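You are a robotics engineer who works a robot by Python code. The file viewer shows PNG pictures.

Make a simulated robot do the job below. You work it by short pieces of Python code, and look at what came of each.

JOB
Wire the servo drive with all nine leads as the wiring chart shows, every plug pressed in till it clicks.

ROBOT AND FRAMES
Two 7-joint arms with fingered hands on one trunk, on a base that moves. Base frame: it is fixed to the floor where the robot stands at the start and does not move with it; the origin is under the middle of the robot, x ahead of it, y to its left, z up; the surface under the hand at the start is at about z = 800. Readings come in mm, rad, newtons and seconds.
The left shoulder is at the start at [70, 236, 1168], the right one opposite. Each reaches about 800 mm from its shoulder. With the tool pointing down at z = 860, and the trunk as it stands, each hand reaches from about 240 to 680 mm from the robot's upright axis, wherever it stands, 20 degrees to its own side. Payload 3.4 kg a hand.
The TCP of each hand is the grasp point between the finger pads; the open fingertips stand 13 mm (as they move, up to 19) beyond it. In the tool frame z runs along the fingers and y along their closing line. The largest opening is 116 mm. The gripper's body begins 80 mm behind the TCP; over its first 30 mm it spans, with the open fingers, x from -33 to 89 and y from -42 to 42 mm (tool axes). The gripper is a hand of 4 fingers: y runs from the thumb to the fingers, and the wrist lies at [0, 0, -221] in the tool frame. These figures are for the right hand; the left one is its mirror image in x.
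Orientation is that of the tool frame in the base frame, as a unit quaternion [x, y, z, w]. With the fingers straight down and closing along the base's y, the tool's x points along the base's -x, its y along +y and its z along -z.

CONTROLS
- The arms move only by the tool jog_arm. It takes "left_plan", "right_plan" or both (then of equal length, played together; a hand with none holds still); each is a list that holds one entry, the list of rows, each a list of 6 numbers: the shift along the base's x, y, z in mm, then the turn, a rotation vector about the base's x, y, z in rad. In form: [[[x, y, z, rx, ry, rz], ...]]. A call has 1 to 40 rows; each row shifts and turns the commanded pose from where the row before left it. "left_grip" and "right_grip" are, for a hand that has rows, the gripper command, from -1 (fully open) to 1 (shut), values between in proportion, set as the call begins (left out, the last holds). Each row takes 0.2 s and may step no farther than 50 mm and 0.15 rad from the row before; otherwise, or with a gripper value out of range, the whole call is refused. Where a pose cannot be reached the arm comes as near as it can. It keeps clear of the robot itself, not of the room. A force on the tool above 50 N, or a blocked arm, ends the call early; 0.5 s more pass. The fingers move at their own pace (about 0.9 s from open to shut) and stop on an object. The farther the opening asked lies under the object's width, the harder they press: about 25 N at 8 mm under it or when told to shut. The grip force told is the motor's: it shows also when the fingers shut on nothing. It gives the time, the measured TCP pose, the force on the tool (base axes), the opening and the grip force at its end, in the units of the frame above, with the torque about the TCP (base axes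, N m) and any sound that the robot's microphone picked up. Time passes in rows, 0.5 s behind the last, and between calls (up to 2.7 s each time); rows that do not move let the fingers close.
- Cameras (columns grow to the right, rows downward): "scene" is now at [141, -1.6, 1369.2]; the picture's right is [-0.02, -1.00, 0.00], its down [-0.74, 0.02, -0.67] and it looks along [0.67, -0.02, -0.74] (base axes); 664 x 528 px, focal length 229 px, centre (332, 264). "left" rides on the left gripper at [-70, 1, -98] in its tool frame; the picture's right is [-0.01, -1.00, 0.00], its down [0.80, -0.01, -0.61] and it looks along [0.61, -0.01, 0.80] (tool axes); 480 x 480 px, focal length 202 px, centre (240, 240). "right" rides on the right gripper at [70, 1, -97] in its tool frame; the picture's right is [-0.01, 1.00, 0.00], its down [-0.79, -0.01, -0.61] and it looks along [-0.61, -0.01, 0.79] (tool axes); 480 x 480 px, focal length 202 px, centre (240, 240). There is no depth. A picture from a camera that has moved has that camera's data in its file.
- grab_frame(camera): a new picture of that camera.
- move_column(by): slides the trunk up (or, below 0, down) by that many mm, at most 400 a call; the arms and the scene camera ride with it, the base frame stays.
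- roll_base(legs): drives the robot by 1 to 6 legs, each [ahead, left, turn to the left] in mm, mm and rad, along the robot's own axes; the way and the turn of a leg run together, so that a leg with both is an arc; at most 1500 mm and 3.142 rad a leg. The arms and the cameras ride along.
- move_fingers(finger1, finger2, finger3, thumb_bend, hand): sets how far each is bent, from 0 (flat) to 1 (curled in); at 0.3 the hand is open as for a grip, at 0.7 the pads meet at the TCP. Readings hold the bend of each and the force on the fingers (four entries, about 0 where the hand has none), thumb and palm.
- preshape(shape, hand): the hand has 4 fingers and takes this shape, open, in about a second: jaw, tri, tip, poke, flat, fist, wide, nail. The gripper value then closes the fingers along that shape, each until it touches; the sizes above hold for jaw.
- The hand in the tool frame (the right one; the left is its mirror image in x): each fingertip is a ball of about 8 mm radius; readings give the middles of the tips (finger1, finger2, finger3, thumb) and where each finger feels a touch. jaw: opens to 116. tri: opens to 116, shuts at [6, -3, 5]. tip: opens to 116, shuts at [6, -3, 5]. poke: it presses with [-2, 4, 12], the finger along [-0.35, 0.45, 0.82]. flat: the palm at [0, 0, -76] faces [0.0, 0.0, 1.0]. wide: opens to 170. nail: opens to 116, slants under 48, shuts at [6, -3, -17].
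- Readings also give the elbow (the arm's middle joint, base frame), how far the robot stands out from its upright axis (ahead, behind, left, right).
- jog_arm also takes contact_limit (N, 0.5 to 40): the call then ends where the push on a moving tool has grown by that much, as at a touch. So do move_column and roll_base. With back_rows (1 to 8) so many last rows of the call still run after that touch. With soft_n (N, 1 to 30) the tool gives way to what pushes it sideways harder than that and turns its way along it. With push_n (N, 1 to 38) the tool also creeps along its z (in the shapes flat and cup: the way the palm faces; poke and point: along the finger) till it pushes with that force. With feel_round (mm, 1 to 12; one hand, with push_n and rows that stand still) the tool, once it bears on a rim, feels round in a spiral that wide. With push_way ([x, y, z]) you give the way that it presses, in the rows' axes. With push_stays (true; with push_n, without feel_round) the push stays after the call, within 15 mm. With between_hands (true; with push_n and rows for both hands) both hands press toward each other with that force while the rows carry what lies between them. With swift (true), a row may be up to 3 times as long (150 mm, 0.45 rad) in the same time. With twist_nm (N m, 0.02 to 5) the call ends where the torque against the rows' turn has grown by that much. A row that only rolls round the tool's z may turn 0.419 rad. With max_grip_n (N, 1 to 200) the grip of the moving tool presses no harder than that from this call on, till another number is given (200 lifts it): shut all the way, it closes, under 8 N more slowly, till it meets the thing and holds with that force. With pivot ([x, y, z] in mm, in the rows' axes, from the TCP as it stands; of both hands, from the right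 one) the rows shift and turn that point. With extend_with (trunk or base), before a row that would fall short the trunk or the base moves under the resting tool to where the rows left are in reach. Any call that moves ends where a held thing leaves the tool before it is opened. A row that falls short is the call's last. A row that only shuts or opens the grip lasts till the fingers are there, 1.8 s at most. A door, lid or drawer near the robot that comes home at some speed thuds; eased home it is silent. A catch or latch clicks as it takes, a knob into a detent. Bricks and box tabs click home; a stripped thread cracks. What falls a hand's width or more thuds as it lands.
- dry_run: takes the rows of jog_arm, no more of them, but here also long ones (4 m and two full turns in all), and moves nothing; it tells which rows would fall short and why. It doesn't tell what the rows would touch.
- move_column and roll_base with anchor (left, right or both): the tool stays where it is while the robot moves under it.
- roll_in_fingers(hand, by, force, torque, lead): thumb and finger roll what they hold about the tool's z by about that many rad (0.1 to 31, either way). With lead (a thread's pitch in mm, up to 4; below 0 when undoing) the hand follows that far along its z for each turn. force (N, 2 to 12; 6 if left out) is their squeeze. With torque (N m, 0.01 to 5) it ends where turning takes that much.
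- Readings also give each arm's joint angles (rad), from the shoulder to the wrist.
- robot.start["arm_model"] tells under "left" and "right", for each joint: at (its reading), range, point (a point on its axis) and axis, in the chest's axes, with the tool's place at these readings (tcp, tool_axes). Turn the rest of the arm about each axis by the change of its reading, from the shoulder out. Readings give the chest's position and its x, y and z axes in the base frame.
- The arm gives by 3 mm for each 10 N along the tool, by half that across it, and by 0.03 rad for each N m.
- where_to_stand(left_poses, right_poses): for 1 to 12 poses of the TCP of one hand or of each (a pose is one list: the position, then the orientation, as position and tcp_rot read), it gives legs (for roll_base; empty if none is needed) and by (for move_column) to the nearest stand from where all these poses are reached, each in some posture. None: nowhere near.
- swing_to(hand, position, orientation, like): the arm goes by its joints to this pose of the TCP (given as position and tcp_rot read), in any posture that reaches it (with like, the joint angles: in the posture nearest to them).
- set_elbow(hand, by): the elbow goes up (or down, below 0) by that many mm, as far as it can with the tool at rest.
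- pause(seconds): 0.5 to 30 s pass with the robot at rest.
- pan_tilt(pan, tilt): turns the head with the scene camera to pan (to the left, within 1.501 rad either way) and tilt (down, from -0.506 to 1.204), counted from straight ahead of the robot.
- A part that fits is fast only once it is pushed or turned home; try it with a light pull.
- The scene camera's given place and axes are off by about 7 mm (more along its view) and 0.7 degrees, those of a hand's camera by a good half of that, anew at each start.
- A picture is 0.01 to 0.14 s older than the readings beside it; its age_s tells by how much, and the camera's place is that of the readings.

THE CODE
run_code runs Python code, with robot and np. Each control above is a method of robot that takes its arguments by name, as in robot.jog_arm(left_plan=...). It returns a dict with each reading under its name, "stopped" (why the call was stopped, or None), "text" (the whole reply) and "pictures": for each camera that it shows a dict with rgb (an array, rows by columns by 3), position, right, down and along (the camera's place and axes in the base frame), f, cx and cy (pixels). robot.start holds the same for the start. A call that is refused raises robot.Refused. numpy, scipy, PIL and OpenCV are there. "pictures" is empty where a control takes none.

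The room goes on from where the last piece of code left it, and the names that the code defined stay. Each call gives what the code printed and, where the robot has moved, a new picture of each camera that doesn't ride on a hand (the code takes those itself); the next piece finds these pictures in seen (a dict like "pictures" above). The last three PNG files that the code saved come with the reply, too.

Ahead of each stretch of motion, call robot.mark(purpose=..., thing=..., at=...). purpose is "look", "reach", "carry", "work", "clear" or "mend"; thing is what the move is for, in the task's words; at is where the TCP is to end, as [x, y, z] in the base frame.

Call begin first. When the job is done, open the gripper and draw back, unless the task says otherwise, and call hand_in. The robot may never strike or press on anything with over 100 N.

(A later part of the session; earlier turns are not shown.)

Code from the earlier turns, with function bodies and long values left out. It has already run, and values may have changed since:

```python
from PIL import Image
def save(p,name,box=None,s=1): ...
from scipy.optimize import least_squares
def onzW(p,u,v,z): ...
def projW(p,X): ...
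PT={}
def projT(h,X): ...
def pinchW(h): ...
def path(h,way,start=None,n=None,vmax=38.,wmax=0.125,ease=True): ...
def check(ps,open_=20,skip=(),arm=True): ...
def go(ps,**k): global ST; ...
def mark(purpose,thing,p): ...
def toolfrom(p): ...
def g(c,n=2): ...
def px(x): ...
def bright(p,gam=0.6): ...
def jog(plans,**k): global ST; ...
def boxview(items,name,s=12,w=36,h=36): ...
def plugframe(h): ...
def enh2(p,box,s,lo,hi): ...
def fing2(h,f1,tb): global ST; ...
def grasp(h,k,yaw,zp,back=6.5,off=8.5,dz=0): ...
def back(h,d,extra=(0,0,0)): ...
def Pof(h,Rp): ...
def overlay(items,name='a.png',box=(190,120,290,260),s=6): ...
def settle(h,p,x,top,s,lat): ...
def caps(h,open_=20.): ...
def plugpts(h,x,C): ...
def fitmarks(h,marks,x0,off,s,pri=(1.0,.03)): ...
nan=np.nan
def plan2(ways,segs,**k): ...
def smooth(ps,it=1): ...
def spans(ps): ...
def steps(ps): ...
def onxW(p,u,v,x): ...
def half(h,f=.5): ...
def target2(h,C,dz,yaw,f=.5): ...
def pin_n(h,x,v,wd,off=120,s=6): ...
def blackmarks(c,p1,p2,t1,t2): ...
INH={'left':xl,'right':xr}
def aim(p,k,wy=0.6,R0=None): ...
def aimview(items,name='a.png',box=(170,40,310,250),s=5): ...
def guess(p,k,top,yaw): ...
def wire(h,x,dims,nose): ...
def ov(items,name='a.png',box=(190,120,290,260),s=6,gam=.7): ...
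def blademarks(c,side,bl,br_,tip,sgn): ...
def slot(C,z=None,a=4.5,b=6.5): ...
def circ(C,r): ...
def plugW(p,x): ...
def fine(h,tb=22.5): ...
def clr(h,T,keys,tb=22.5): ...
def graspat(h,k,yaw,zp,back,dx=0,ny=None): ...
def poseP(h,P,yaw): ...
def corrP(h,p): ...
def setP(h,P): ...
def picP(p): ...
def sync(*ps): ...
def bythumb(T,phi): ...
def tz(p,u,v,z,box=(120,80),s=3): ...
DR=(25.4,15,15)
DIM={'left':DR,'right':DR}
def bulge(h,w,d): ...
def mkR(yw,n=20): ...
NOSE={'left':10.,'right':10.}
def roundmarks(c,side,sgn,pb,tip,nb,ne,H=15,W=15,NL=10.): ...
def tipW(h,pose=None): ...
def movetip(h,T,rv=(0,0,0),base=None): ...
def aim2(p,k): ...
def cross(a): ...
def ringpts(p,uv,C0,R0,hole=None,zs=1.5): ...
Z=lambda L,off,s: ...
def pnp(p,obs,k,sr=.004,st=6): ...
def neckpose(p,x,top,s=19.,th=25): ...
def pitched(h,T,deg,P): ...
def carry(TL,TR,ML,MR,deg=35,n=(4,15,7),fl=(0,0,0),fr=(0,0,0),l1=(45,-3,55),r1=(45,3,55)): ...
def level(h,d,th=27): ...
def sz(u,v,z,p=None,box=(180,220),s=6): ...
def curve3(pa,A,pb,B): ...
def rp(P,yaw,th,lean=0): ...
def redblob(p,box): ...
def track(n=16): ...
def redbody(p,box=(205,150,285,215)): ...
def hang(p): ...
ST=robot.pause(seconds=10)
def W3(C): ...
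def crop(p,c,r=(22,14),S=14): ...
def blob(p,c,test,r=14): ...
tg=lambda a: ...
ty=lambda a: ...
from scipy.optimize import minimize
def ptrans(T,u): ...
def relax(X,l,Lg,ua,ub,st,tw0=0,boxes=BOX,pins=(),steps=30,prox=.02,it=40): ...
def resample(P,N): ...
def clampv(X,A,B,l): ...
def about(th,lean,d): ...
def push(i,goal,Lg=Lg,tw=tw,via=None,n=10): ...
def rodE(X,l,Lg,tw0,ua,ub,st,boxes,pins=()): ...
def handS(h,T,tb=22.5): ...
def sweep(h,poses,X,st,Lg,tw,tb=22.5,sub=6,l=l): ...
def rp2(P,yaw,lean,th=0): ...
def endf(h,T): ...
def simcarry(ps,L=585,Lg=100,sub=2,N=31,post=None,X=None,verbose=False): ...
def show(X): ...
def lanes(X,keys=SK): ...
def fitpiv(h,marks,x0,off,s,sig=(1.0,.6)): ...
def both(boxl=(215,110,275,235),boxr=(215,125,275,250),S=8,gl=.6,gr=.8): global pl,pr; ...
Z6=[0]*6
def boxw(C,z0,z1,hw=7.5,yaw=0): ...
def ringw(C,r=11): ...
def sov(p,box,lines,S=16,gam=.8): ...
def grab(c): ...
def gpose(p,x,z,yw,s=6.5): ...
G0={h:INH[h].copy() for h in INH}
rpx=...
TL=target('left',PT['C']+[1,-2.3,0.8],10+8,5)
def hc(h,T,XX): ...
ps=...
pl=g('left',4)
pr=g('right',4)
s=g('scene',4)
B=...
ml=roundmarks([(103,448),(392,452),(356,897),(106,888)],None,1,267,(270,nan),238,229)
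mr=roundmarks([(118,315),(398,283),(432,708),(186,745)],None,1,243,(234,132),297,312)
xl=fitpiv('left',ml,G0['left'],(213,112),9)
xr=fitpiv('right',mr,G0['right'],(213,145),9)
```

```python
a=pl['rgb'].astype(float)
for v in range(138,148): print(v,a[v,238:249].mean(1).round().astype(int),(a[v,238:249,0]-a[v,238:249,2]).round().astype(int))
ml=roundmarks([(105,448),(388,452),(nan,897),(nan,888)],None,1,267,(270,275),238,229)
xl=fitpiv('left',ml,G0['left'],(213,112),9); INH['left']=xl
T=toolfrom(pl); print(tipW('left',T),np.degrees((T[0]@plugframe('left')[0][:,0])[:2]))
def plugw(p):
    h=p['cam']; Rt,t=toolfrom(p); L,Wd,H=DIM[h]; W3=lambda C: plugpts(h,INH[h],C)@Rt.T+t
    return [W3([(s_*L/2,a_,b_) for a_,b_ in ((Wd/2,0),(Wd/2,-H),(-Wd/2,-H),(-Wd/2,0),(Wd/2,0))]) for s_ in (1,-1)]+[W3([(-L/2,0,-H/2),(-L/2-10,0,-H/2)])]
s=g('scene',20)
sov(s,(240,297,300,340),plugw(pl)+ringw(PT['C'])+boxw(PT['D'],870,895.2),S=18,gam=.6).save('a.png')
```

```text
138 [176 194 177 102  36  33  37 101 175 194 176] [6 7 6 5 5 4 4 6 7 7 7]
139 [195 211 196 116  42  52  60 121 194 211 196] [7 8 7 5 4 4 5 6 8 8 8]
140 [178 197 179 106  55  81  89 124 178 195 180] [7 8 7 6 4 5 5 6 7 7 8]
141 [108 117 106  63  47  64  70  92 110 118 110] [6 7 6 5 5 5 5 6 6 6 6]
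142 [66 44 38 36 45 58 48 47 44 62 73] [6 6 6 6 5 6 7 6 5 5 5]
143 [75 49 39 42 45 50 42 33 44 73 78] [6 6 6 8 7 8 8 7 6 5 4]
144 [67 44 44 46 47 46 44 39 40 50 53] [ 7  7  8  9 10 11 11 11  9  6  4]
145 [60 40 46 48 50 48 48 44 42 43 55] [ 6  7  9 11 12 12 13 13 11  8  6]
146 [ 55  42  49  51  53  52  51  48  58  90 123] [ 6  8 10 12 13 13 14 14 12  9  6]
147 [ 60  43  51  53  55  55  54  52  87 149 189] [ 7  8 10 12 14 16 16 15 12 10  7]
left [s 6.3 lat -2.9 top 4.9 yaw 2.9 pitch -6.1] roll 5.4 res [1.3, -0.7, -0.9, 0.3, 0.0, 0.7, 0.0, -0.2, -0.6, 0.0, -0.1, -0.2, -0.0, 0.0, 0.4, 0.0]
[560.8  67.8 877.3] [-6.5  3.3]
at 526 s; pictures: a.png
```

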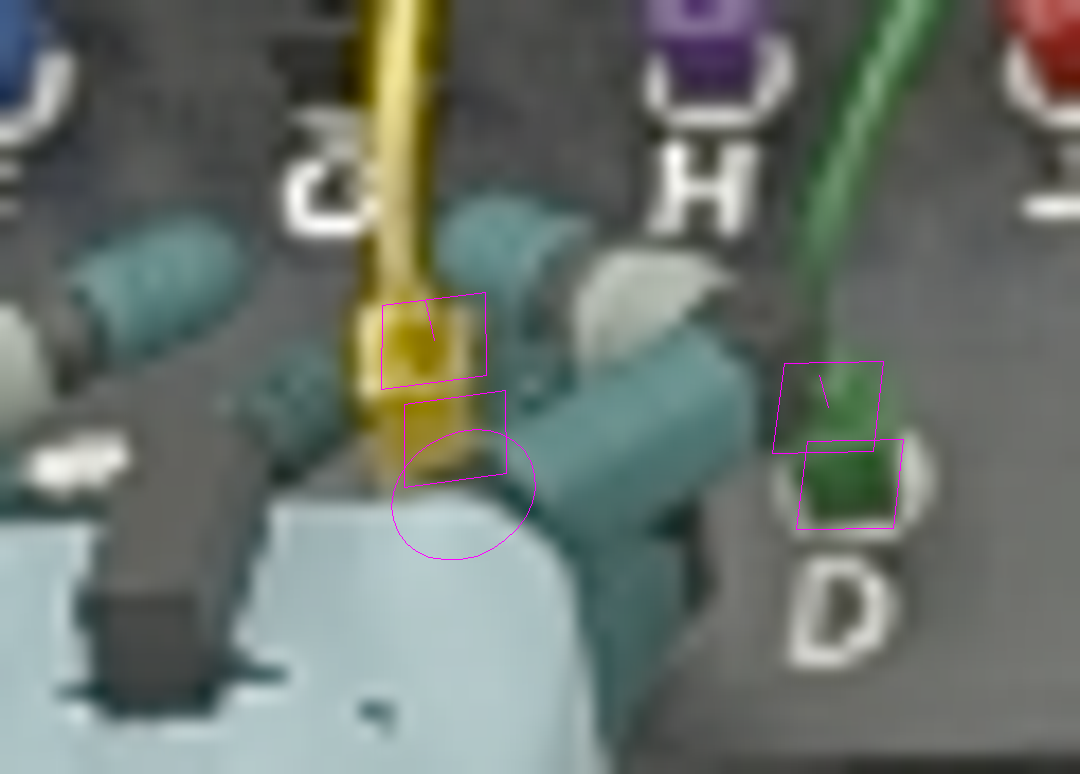

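```python
CL=np.array([563.0,66.4,869.0]); CR=np.array([625.0,-273.4,859.0])
TL=movetip('left',CL+[0,0,3],rv=(-3,-5.5,0)); TR=movetip('right',CR+[0,0,3.5],rv=(3.3,-7,0))
mid=[movetip('right',CR+[9,0,45],rv=(1,-3,0)),movetip('right',CR+[9,0,17],rv=(2.6,-6,0))]
ps={'left':path('left',[TL],n=7),'right':path('right',mid+[TR],n=7)}; check(ps,15); steps(ps)
print('cam',TR[1]+TR[0]@[70,1,-97],Pof('right',TR),np.degrees(np.arcsin(-TR[0][2,2])))
mark('work','yellow plugs into C and BACKTACK',TR[1])
go(ps)
both(boxl=(213,118,273,238),boxr=(213,128,273,248),S=9,gl=.7,gr=.9); sync(pl,pr); rl=aim2(pl,'C'); rr=aim2(pr,'BACKTACK')
save(bright(pr,.8),'b.png',(60,60,440,330),2.8)
```

```text
left 7 rows; clearance (15.8, 'pD', 'fing', 5) margin 0.23 err 0.0 [0.55, 0.94, -1.59, 2.24, -0.69, -1.43, 0.25]
right 7 rows; clearance (12.7, 'mach', 'cam', 6) margin 0.26 err 0.0 [0.77, 0.92, -1.63, 2.09, -0.44, -1.28, 0.33]
left 7 max step 1.1 turn 0.020
right 7 max step 13.2 turn 0.027
cam [ 510.6 -262.3  886.3] [ 623.5 -275.5  891.4] 23.880344903246822
left pinch [559.2  69.6 903.2] err [-0.9  0.9  1.7] [0.3 0.  0.3] F [0.2 0.7 0.1] q [1.12, 0.82, -2.17, 2.25, -0.49, -1.64, 0.52]
right pinch [ 624.  -273.2  893.5] err [0.6 2.2 2. ] [0.  0.  0.2] F [ 0.  -0.2 -0.2] q [1.08, 0.88, -1.95, 2.1, -0.36, -1.35, 0.49]
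left pinch [560.3  69.2 903. ] tip [563.2  67.3 873.6]
right pinch [ 623.3 -273.9  893.6] tip [ 624.8 -271.8  864.7]
left C ring [568.5  67.9 869.2] r 11.42 by size [563.4  67.4 870.1] map [561.8  69.6 869.2] 
   tip [563.2  67.3 873.6] lean [-1.   0.5] pinch [560.3  69.2 903. ] cam [446.5  56.2 891.2]
right BACKTACK ring [ 621.9 -272.   859. ] r 11.90 by size [ 615.3 -271.4  860.4] map [ 624.3 -271.   859. ] 
   tip [ 624.8 -271.8  864.7] lean [-3.1 -0.3] pinch [ 623.3 -273.9  893.6] cam [ 508.9 -261.2  882.2]
at 528 s; pictures: scene, a.png, b.png
```

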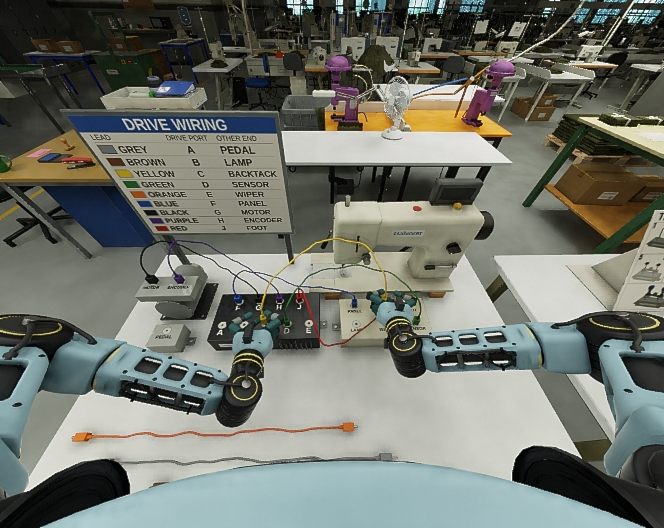

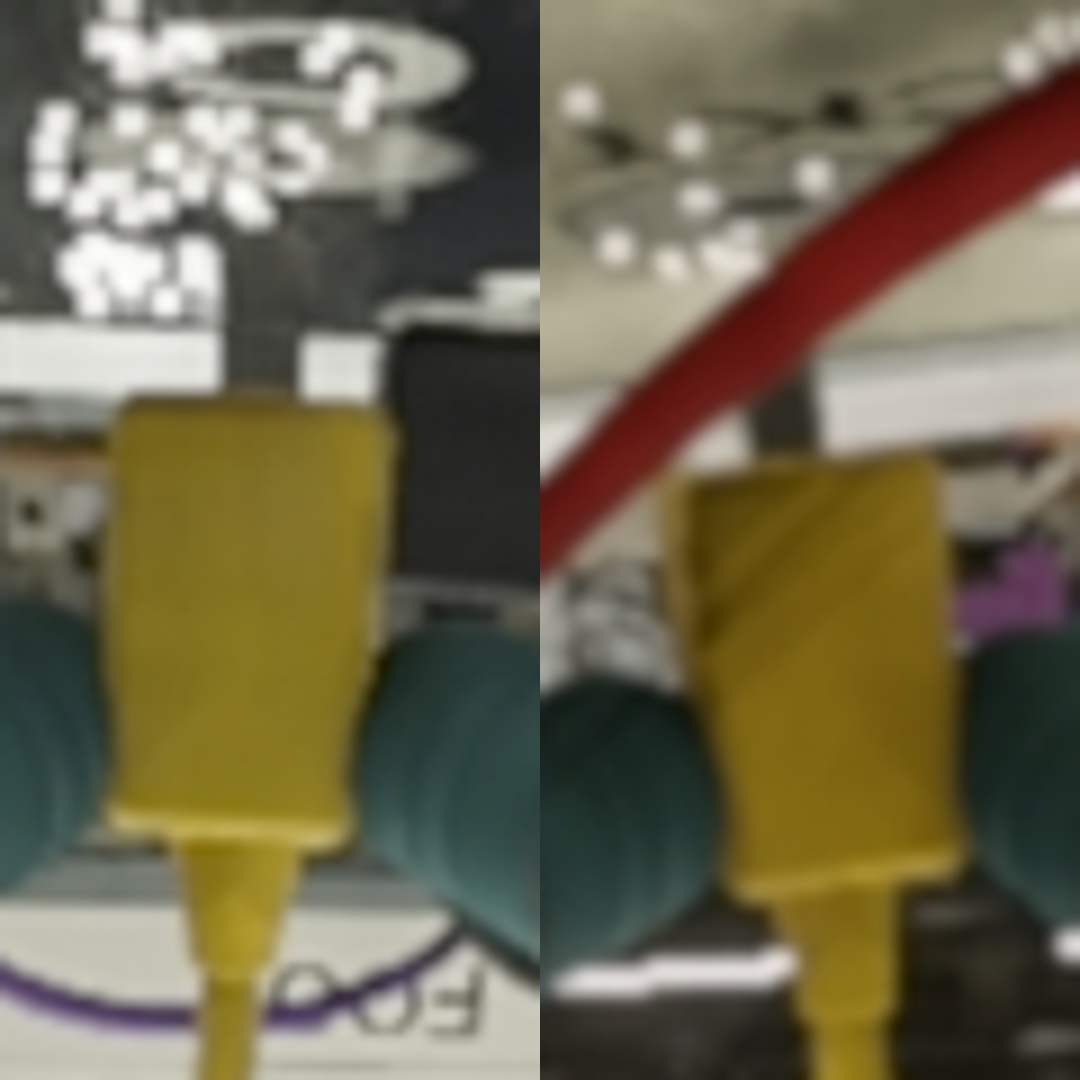

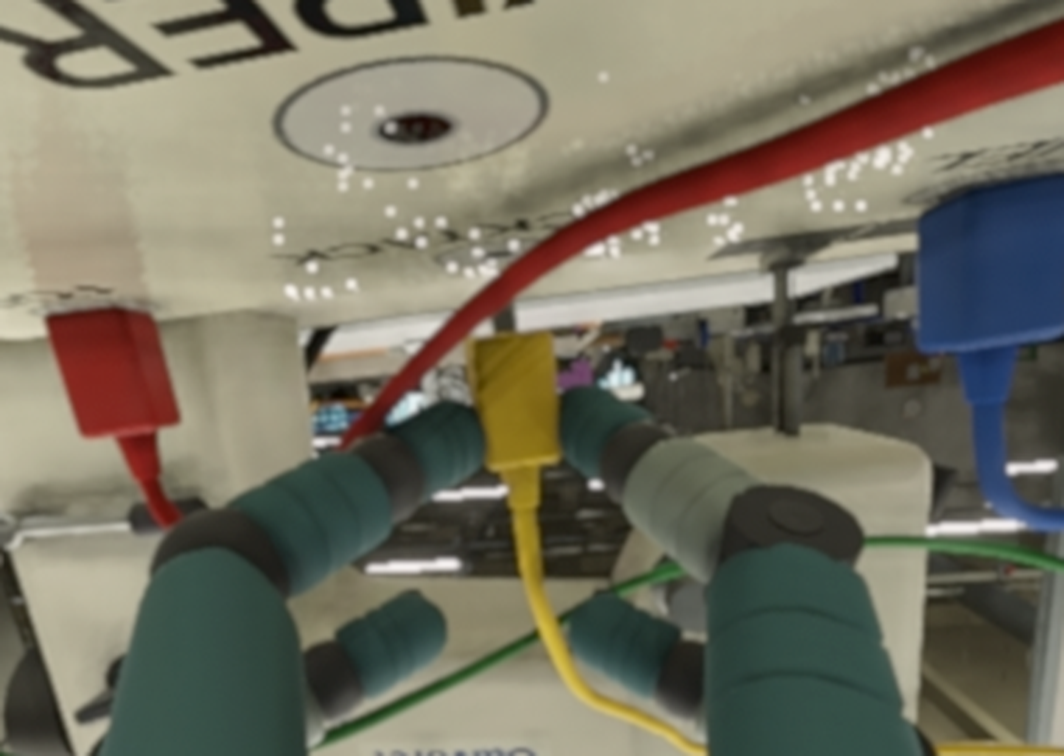

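```python
rw=aim2(pr,'WIPER'); print('BACKTACK from WIPER',rw['C2']+PT['BACKTACK']-PT['WIPER'],rw['C']+PT['BACKTACK']-PT['WIPER'])
C=pnp(pr,{'WIPER':(60+415/2.8,60+128/2.8),'BACKTACK':(238.6,150.8)},'BACKTACK')
s=g('scene',20)
im=Image.new('RGB',(1120,700)); im.paste(sov(s,(248,300,288,345),plugw(pl)+ringw(PT['C']),S=14,gam=.6),(0,0)); im.paste(sov(s,(368,280,408,325),plugw(pr)+ringw(PT['BACKTACK']),S=14),(560,0)); im.save('a.png')
```

```text
right WIPER ring [ 567.9 -273.1  859. ] r 11.83 by size [ 564.8 -272.4  860.2] map [ 564.5 -271.4  859. ] 
   tip [ 624.8 -271.8  864.7] lean [-3.1 -0.3] pinch [ 623.3 -273.9  893.6] cam [ 508.9 -261.2  882.2]
BACKTACK from WIPER [ 624.6 -272.   860.2] [ 627.8 -272.6  859. ]
right shift [-1.  -0.7  1.9] [-0.   0.   0.1] sd [2.  0.5 0.9] res [ 0.5 -0.3 -0.7  0.4] -> BACKTACK [ 623.3 -271.5  860.8] offset [-1.5  0.3 -3.9]
at 528 s; pictures: a.png
```

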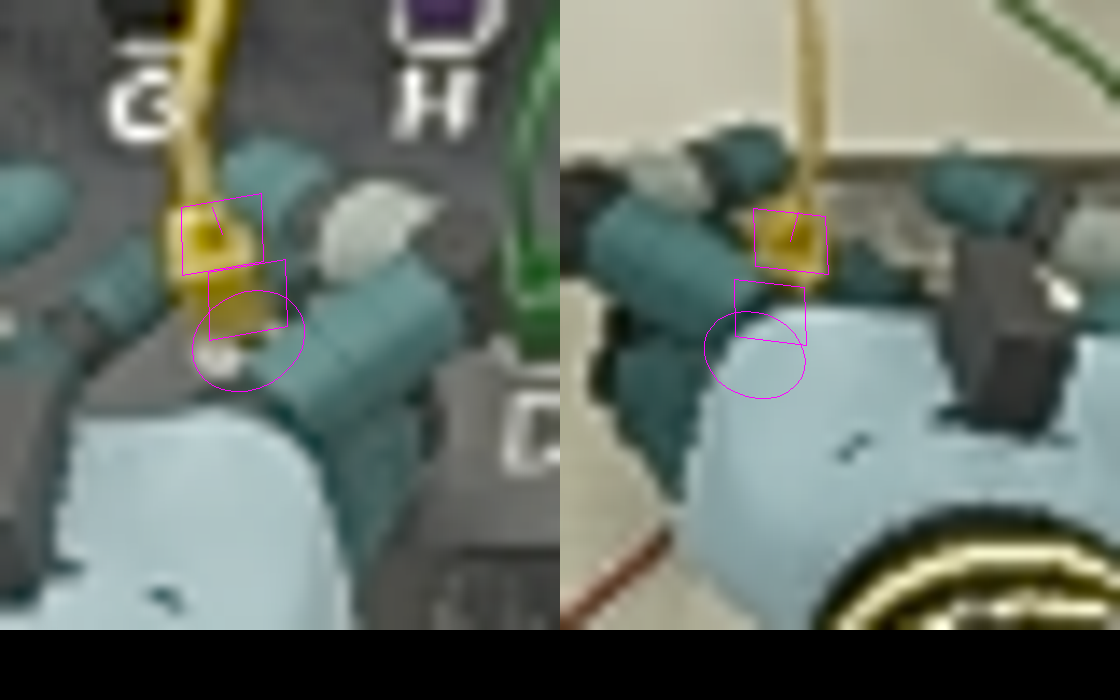

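```python
jog({'left':[[-.3,0.3,-1.5,0,0,0],[0,0,-1.3,0,0,0]]+[[0,0,-.9,0,0,0]]*6+[Z6]*2,'right':[[-.5,0,-1.8,0,0,0],[0,0,-1.6,0,0,0]]+[[0,0,-.9,0,0,0]]*6+[Z6]*2},contact_limit=4)
both(boxl=(213,125,273,235),boxr=(213,138,273,248),S=9,gl=.7,gr=.9)
```

```text
left pinch [559.4  70.6 895.6] F [-0.2 -0.1  2.5] mean [0.1 0.3 2.4] M [-0.0, 0.02, 0.04] fing 5.1 5.2
right pinch [ 623.7 -272.3  882.9] F [-0.2  0.3  0.7] mean [0.3 0.5 0.4] M [0.05, -0.03, -0.01] fing 4.7 3.8
left pinch [560.7  70.1 896.8] tip [563.6  68.2 867.4]
right pinch [ 622.9 -275.9  885. ] tip [ 624.4 -273.9  856. ]
at 531 s; pictures: scene, a.png
```

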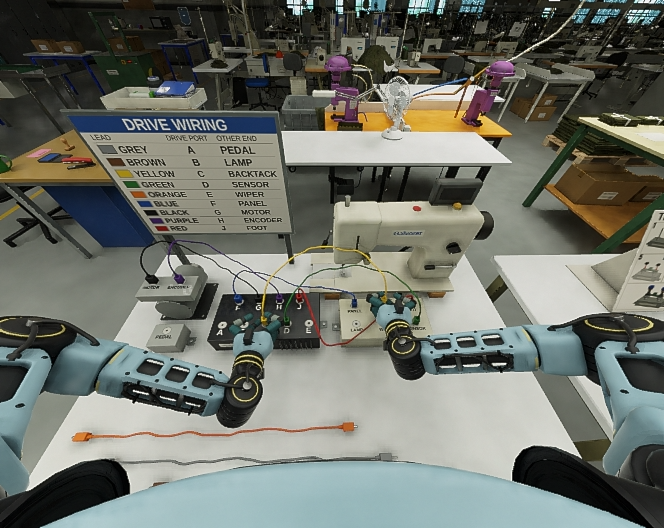

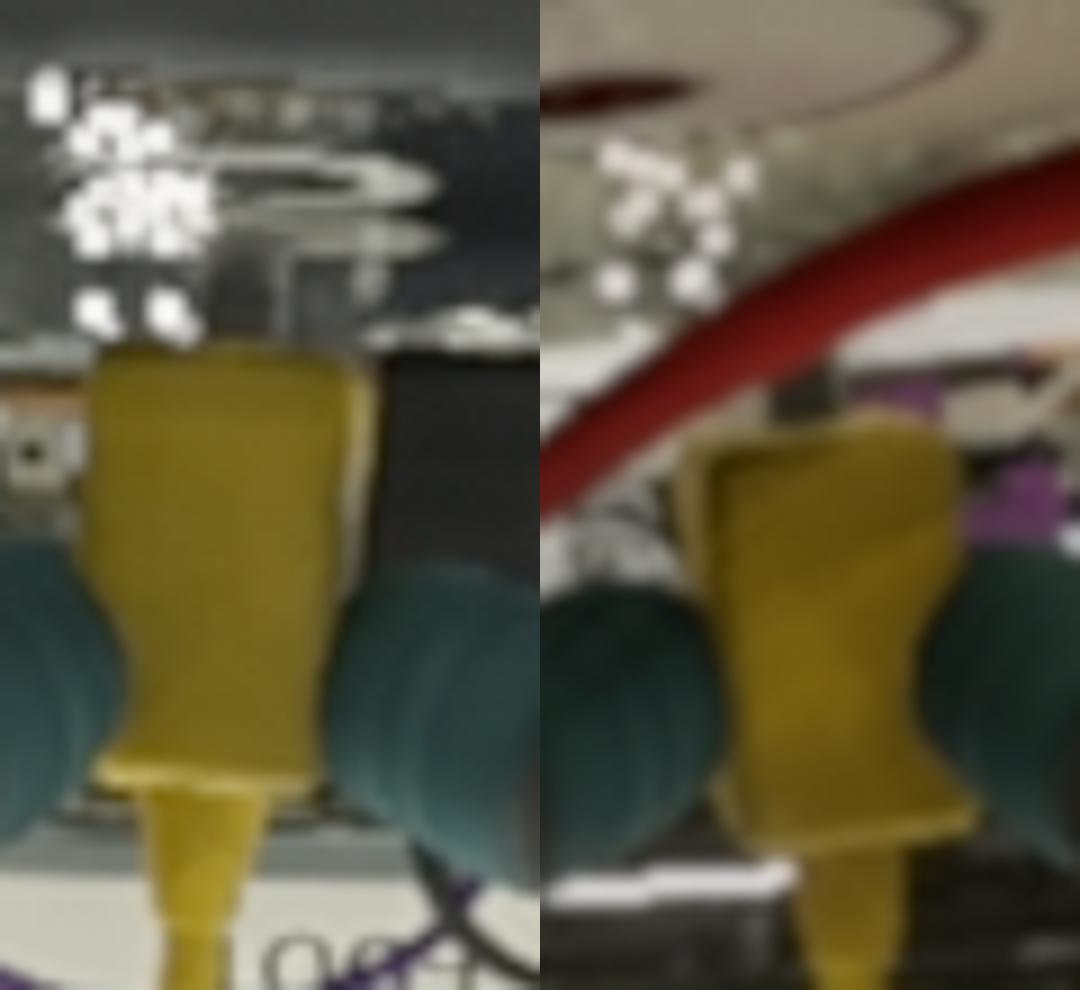

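```python
for h in ('left','right'): print(h,ST[h+'_bend'],ST[h+'_fingertips'][0],ST[h+'_fingertips'][3],ST.get(h+'_touch'))
s=g('scene',4); pr2=g('right',2)
im=Image.new('RGB',(1120,700)); im.paste(sov(s,(248,300,288,345),boxw(PT['C'],876,901.4),S=14,gam=.6),(0,0)); im.paste(sov(s,(368,280,408,325),boxw(PT['BACKTACK'],868,893.4),S=14),(560,0)); im.save('a.png')
save(bright(pr2,.8),'b.png',(170,135,320,265),7)
```

```text
left [0.65, 0.66, 0.66, 0.67] [-18.4, 15.4, 5.7] [-18.3, -8.8, 3.3] [[-18.3, 13.0, 6.4], None, None, [-17.6, -3.1, 4.2]]
right [0.66, 0.66, 0.66, 0.64] [19.8, 12.6, 5.6] [17.2, -11.5, 0.4] [[18.4, 10.4, 5.7], None, None, [16.8, -4.9, 2.9]]
at 531 s; pictures: a.png, b.png
```

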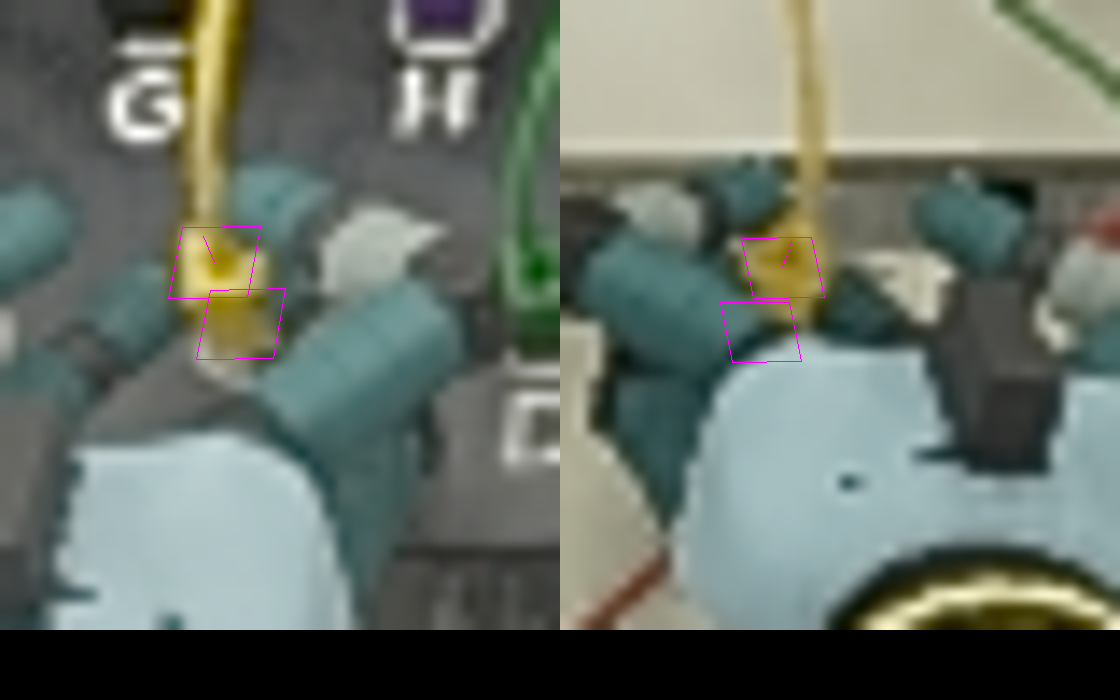

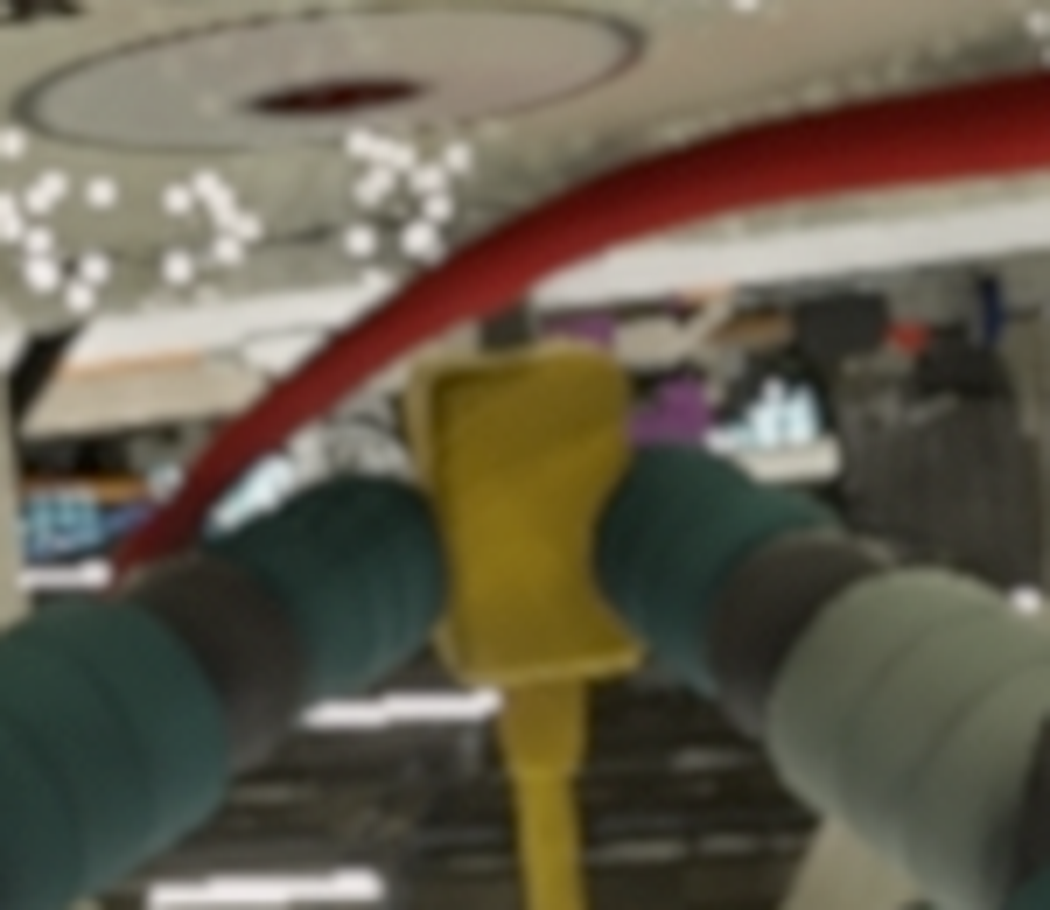

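```python
pr=g('right',6)
rw=aim2(pr,'WIPER'); Ch=rw['C2']+PT['BACKTACK']-PT['WIPER']+[0,0.4,0]; print(Ch,projW(pr,Ch))
off=(170,135);S=7
mr=[((12.7,-7.5,0),(432,372)),((12.7,7.5,0),(622,342)),((-12.7,7.5,0),(640,662)),((-12.7,-7.5,0),(468,680)),((12.7,-7.5,-15),(408,nan)),((14.7,0,-7.5),(505,nan)),((-14.5,0,-7.5),(543,nan)),((-22,0,-7.5),(548,nan))]
x0=INH['right'].copy(); x0[5]=-.3
for sg in ((4,3),):
    C_=np.array([m[0] for m in mr],float); U=np.array([m[1] for m in mr],float)/S+off
    def f(x):
        e=projT('right',plugpts('right',x,C_))-U; e[np.isnan(e)]=0; return np.r_[e.ravel()/.5,(x[2]-3)/2,(x[4]+.07)/.1]
    x=least_squares(f,x0).x; print(px(x),np.degrees(x[5]),f(x).round(1))
xk=INH['right'].copy(); INH['right']=x; T=toolfrom(pr); print(tipW('right',T),np.degrees((T[0]@plugframe('right')[0][:,0])[:2]),picP(pr))
ov([(pr,x,DR,10,ringw(Ch,2.7)+ringw(Ch,11))],'a.png',box=(205,150,280,255),s=10,gam=.8)
```

```text
right WIPER ring [ 568.7 -268.7  859. ] r 10.84 by size [ 570.7 -268.8  858.5] map [ 564.5 -271.4  859. ] 
   tip [ 624.4 -273.9  856. ] lean [-3.  -0.3] pinch [ 622.9 -275.9  885. ] cam [ 508.5 -263.1  873.5]
[ 630.5 -268.   858.5] [250.4 164.2]
[s 2.4 lat 4.0 top 1.3 yaw -5.5 pitch -7.9] -8.590383115706034 [-0.5 -0.9 -0.2  0.8  1.  -1.2 -0.3  1.3  0.2  0.   0.6  0.  -0.8  0.   0.   0.  -0.8 -0.7]
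[ 626.6 -273.1  859.6] [-6.8  0.9] [ 622.9 -275.9  885. ]
at 531 s; pictures: a.png
```

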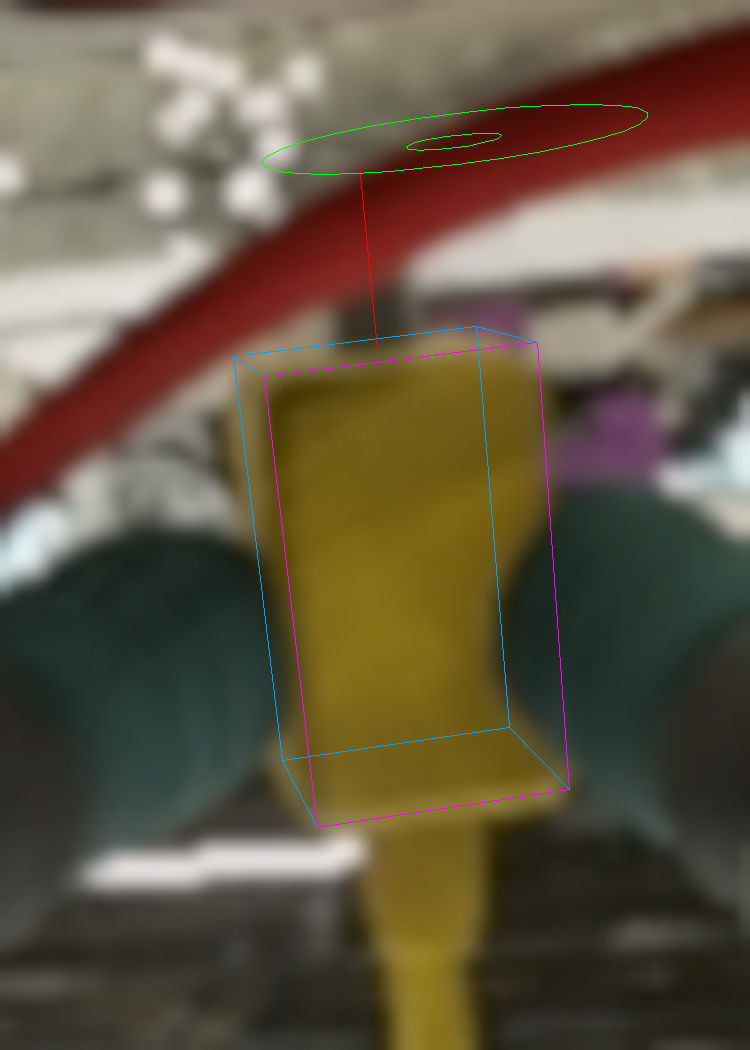

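```python
def ringpick(p,pts,hole,R0,C0):
    a=np.linspace(0,2*np.pi,400); U=np.stack([np.cos(a),np.sin(a),0*a],1); pts=np.array(pts,float)
    def f(c):
        e=projW(p,c+R0*U); return np.r_[np.linalg.norm(pts[:,None]-e[None],axis=2).min(1),(projW(p,c)-hole)*1.5]
    r_=least_squares(f,np.array(C0,float),diff_step=None,x_scale=1.,method='lm') ; r_=minimize(lambda c:(f(c)**2).sum(),r_.x,method='Nelder-Mead'); print('ring',r_.x,'res',f(r_.x).round(1)); return r_.x
Cw=ringpick(pr,Z([(25,108),(637,45),(60,135),(150,148),(560,95),(620,20),(400,7),(200,32),(70,70)],off,7),np.array(Z([(335,96)],off,7)[0]),11.2,[564,-274,860])
Ch=Cw+PT['BACKTACK']-PT['WIPER']+[0,0.3,0]; print(Ch,projW(pr,Ch),projW(pr,tipW('right',toolfrom(pr))))
```

```text
ring [ 564.8 -273.4  861.7] res [ 0.1  0.2  0.2  0.7  1.2  1.1  0.6  0.7  0.4  0.3 -0.7]
[ 624.6 -272.6  861.7] [242. 170.] [241.  166.5]
at 531 s; pictures: none, as the robot has not moved
```

```python
import inspect
both(boxl=(195,110,285,245),boxr=(195,110,285,245),S=7)
ps=g('scene',4)
for h in ('left','right'):
    print(h,pinchW(h),tipW(h),ST[h+'_finger forces'],ST[h+'_bend'])
print(NOSE,DIM)
```

```text
left pinch [560.7  70.1 896.8] tip [563.6  68.2 867.4]
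right pinch [ 622.9 -275.9  885. ] tip [ 626.6 -273.1  859.6]
left [559.4  70.6 895.6] [562.2  68.6 866.1] [5.1, 0.0, 0.1, 0.0, 5.2, 0.0] [0.65, 0.66, 0.66, 0.67]
right [ 623.7 -272.3  882.9] [ 627.4 -269.5  857.5] [4.7, 0.1, 0.0, 0.0, 3.8, 0.0] [0.66, 0.66, 0.66, 0.64]
{'left': 10.0, 'right': 10.0} {'left': (25.4, 15, 15), 'right': (25.4, 15, 15)}
at 531 s; pictures: a.png
```

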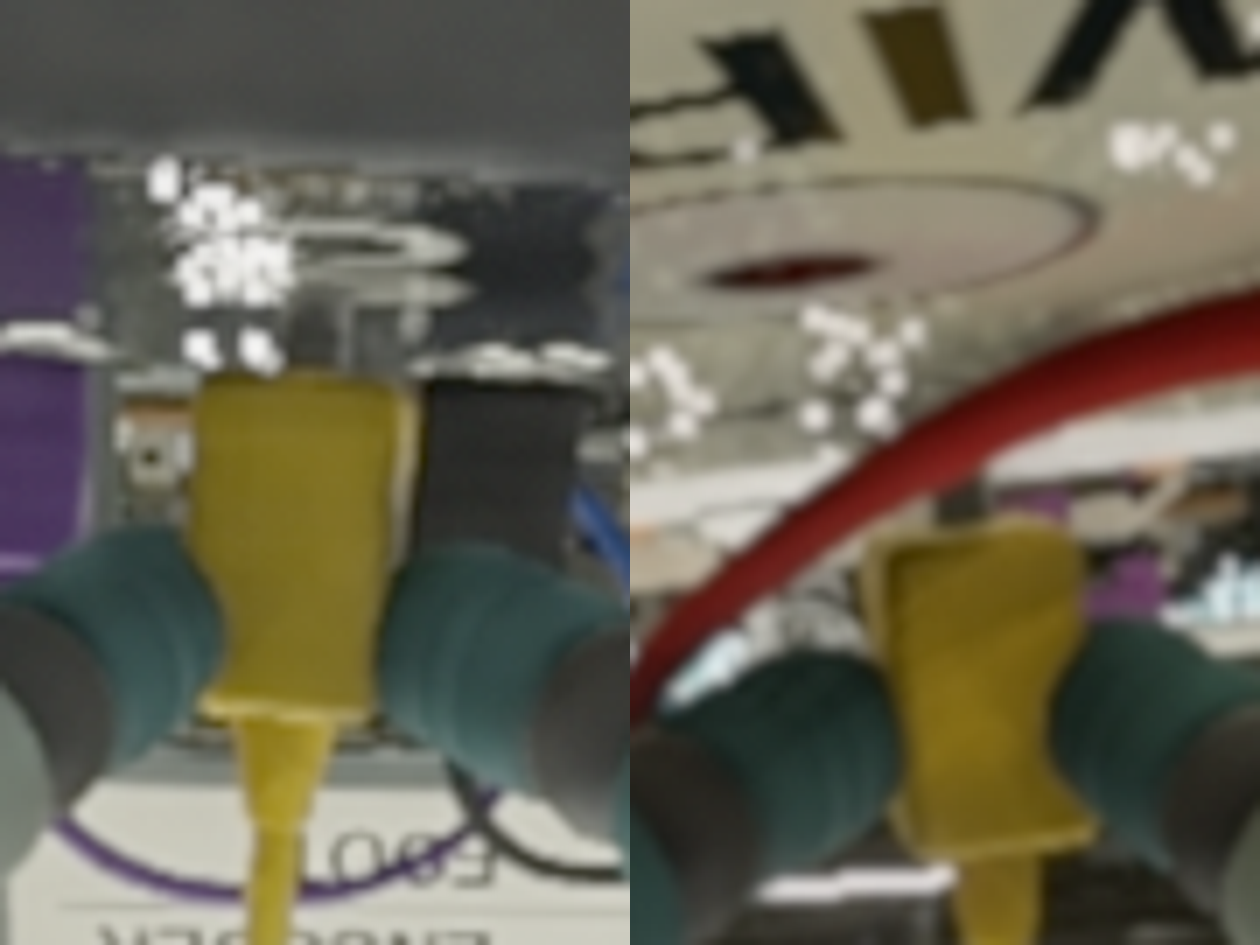

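```python
ims=[]
for h,k,p in (('left','C',pl),('right','BACKTACK',pr)):
    u,v=projW(ps,PT[k]); box=(int(u)-22,int(v)-26,int(u)+22,int(v)+18)
    ims.append(sov(ps,box,[],S=16))
    print(k,u,v,box)
im=Image.new('RGB',(ims[0].width*2,ims[0].height)); im.paste(ims[0],(0,0)); im.paste(ims[1],(ims[0].width,0)); im.save('b.png')
save(ps,'c.png',s=2)
save(bright(pr,.8),'d.png',s=2)
```

```text
C 265.74958447687214 324.27471939260045 (243, 298, 287, 342)
BACKTACK 381.81728693135096 305.28924848024445 (359, 279, 403, 323)
at 531 s; pictures: b.png, c.png, d.png
```

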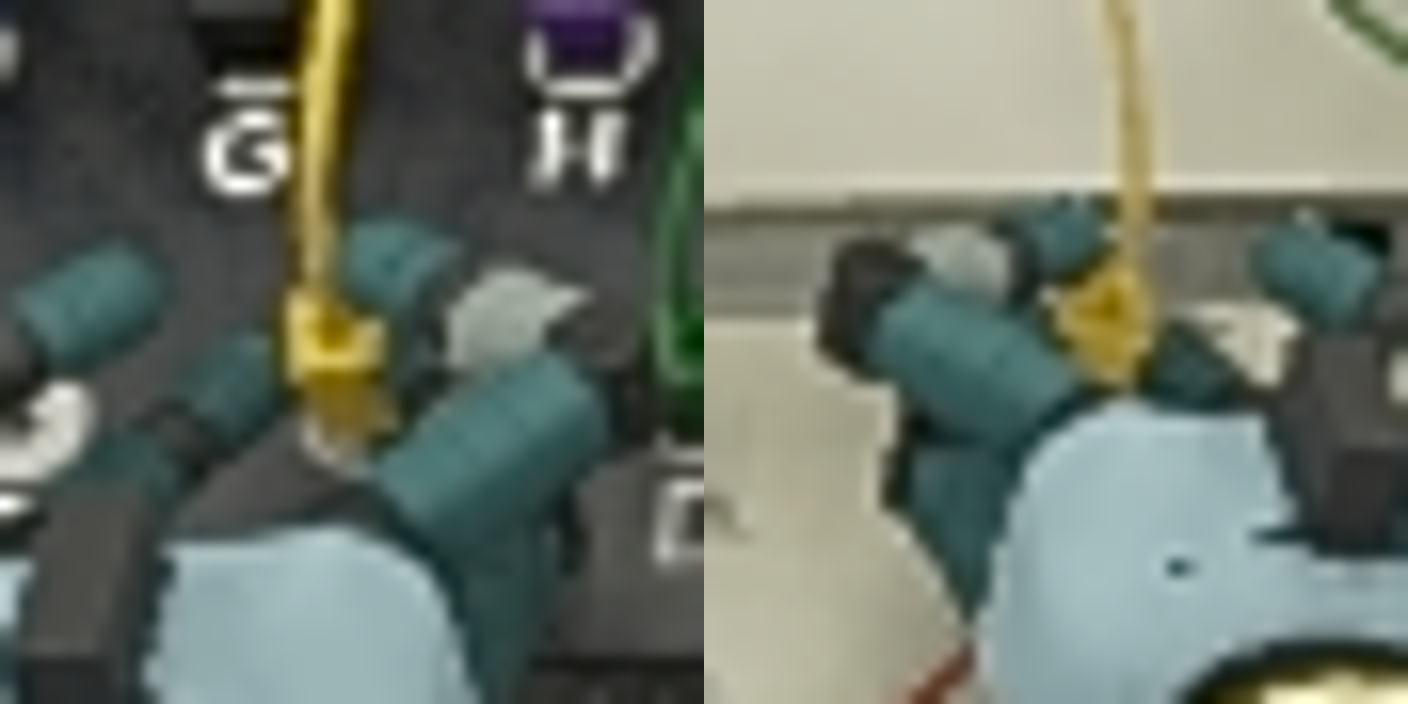

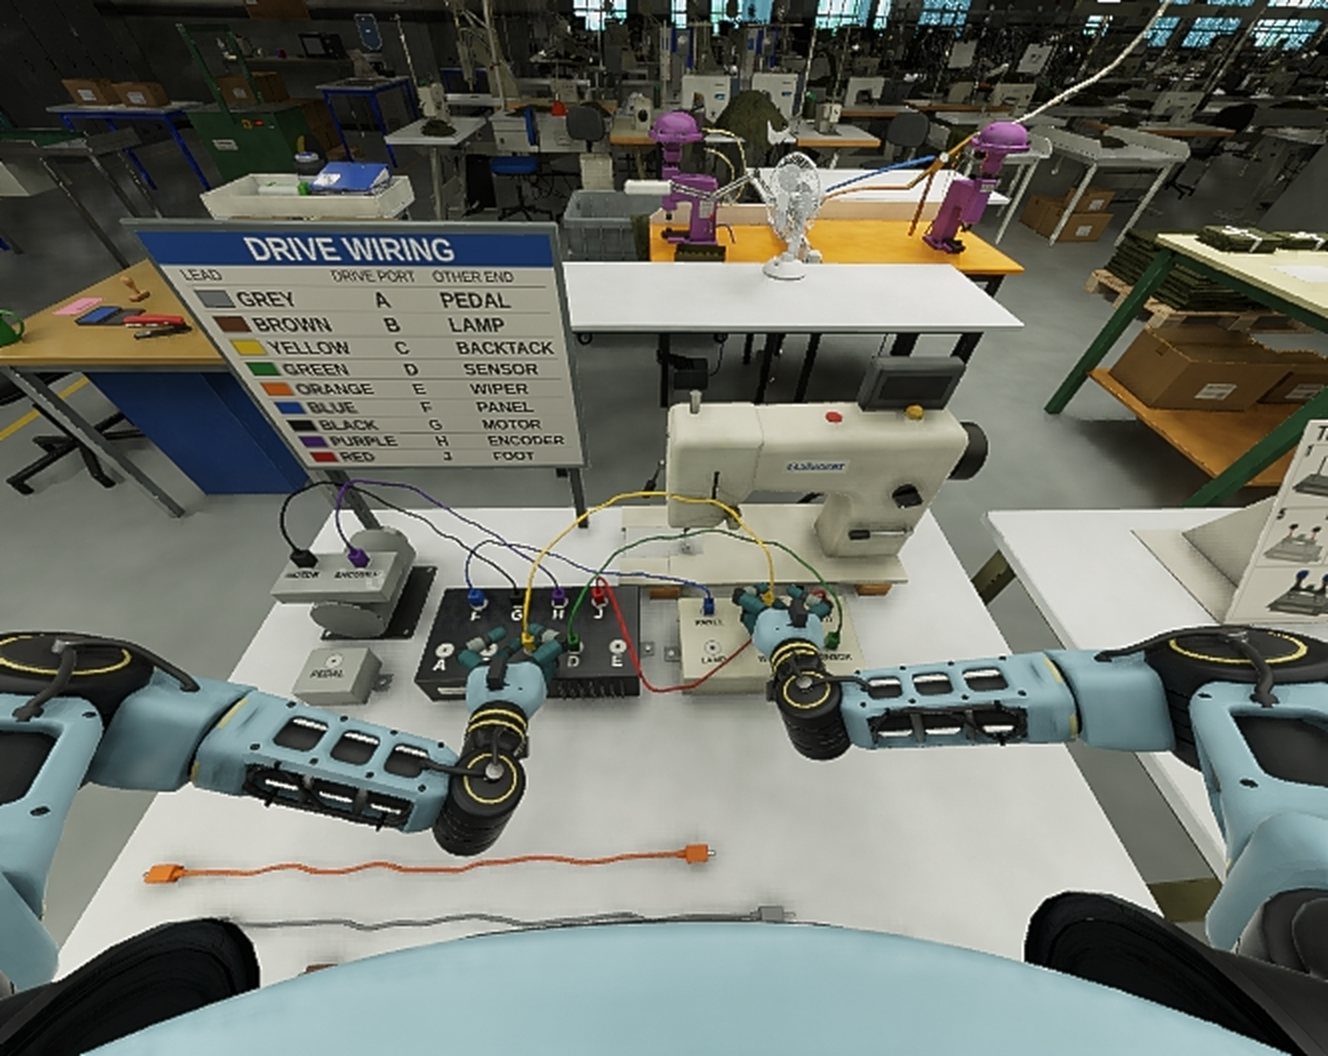

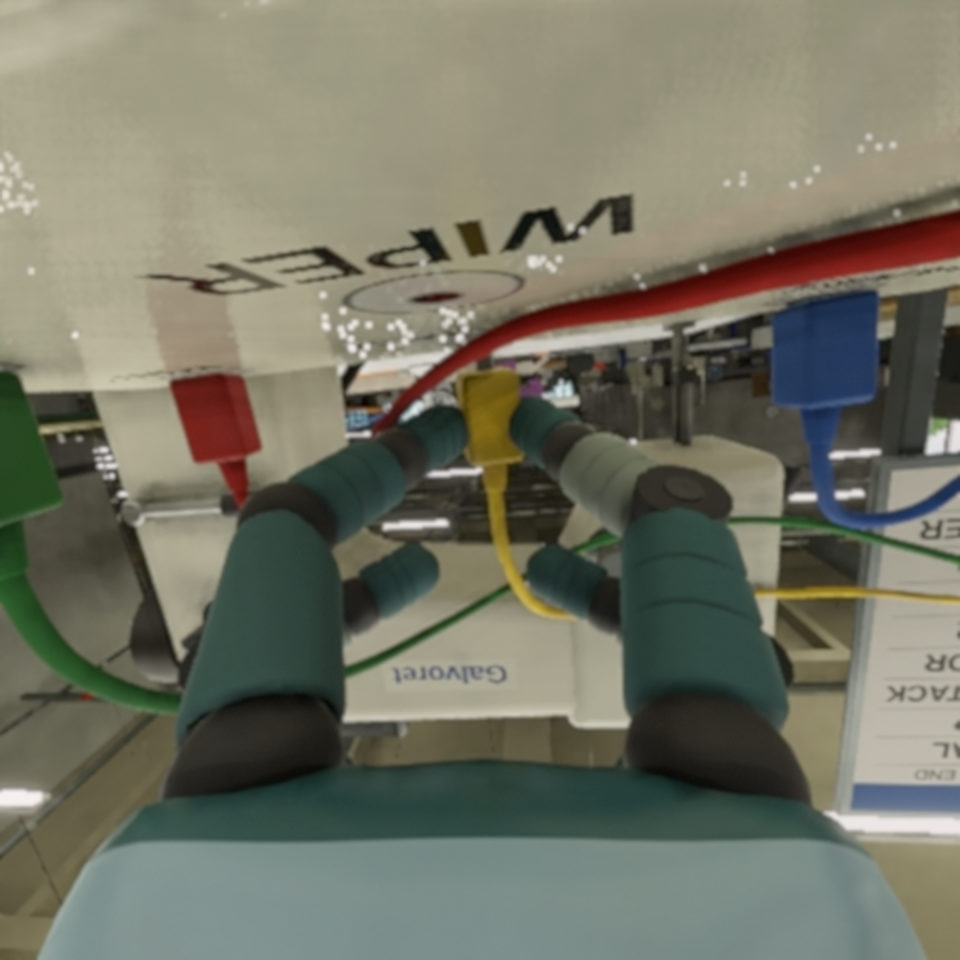

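```python
sync(pl,pr)
mark('work','yellow lead into C and BACKTACK',pinchW('right')+[0,0,-2])
jog({'left':[[0,-.1,-.3]]*3+[[0,0,0]]*2,'right':[[-.2,0,-.7]]*3+[[0,0,0]]*2},contact_limit=3.5)
print(ST['stopped'])
both(boxl=(195,110,285,245),boxr=(195,110,285,245),S=7)
for h in ('left','right'): print(ST[h+'_finger forces'],ST[h+'_bend'])
```

```text
left pinch [558.7  70.8 894.4] F [0.5 0.3 4.4] mean [0.1 0.3 3.5] M [-0.04, 0.01, -0.02] fing 5.2 5.5
right pinch [ 623.9 -275.   881.9] F [ 0.9 -1.   3.6] mean [ 0.2 -0.7  3.6] M [-0.08, 0.01, -0.01] fing 4.5 5.3
None
left pinch [559.6  69.6 894.9] tip [562.5  67.7 865.5]
right pinch [ 622.  -274.5  883.1] tip [ 625.7 -271.7  857.7]
[5.2, 0.0, 0.0, 0.0, 5.5, 0.1] [0.65, 0.66, 0.66, 0.67]
[4.5, 0.0, 0.1, 0.0, 5.3, 0.0] [0.65, 0.66, 0.66, 0.68]
at 533 s; pictures: scene, a.png
```

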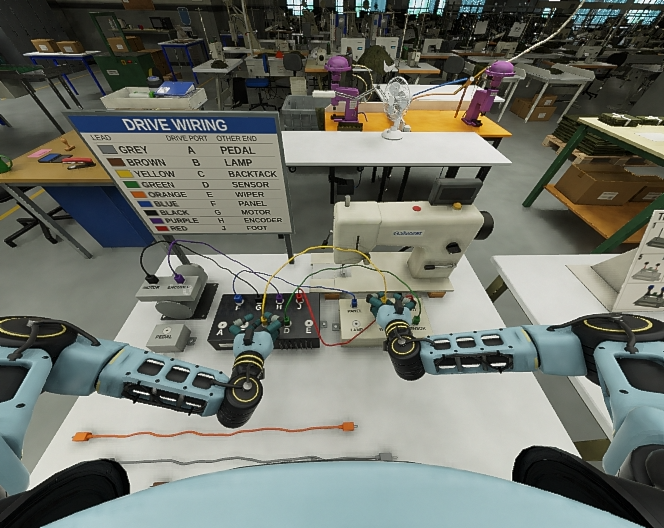

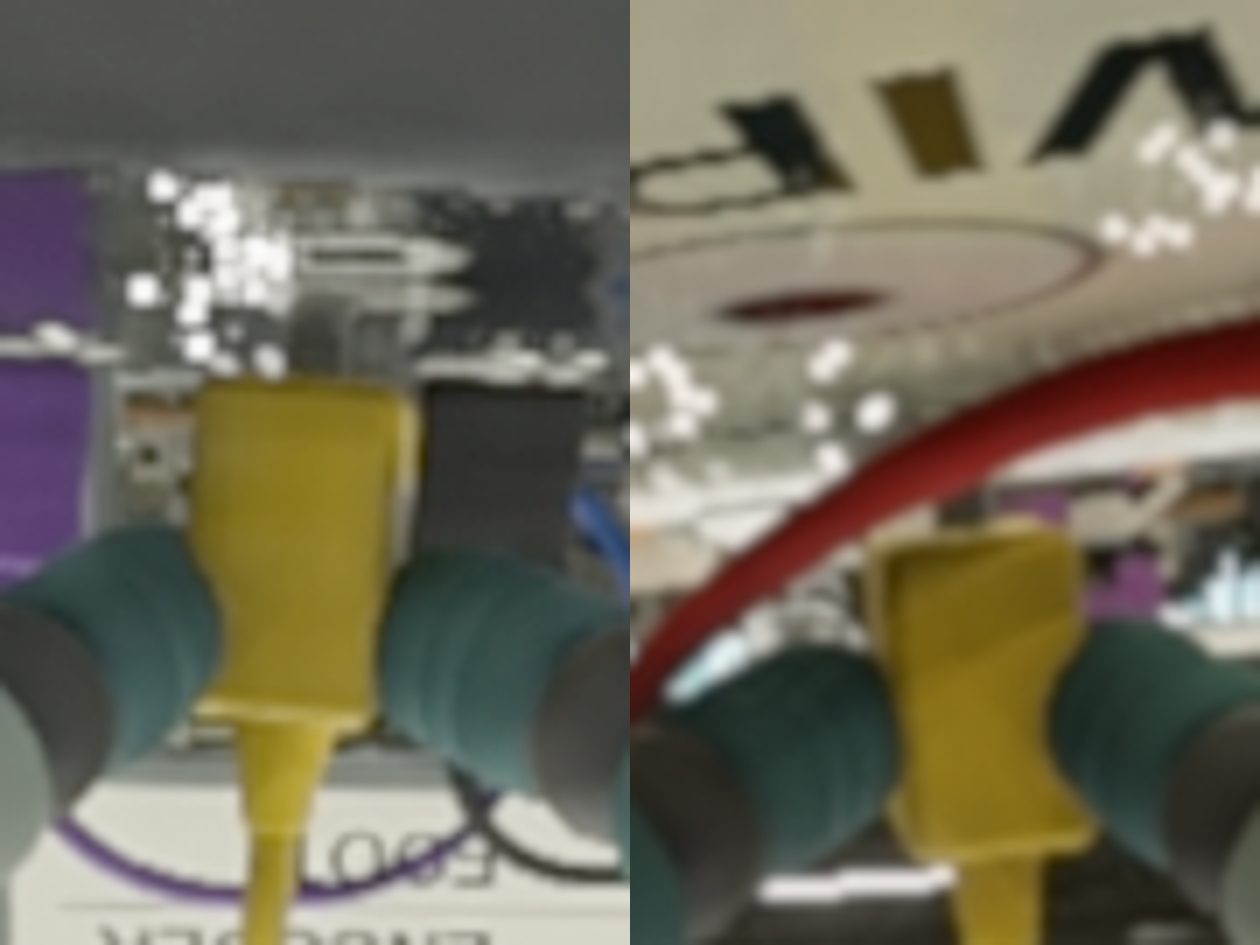

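```python
jog({'left':[[0,0,-.35]]*3+[[0,0,0]]*2,'right':[[0,0,-.4]]*3+[[0,0,0]]*2},contact_limit=3)
print(ST['stopped'])
both(boxl=(195,110,285,245),boxr=(195,110,285,245),S=7)
for h in ('left','right'): print(ST[h+'_finger forces'],ST[h+'_bend'])
```

```text
left pinch [558.5  70.4 894.1] F [-0.1  0.4  4.9] mean [-0.6  0.1  4.1] M [0.01, 0.01, -0.02] fing 5.1 5.6
right pinch [ 621.8 -274.3  879.9] F [-0.3 -1.   5.4] mean [-0.1 -0.8  4.4] M [-0.05, 0.01, 0.04] fing 4.8 5.2
None
left pinch [559.4  69.3 894.5] tip [562.4  67.3 865.1]
right pinch [ 620.7 -273.7  880.6] tip [ 624.4 -270.8  855.3]
[5.1, 0.0, 0.1, 0.0, 5.6, 0.1] [0.65, 0.66, 0.66, 0.67]
[4.8, 0.1, 0.0, 0.0, 5.2, 0.0] [0.65, 0.66, 0.66, 0.68]
at 534 s; pictures: scene, a.png
```

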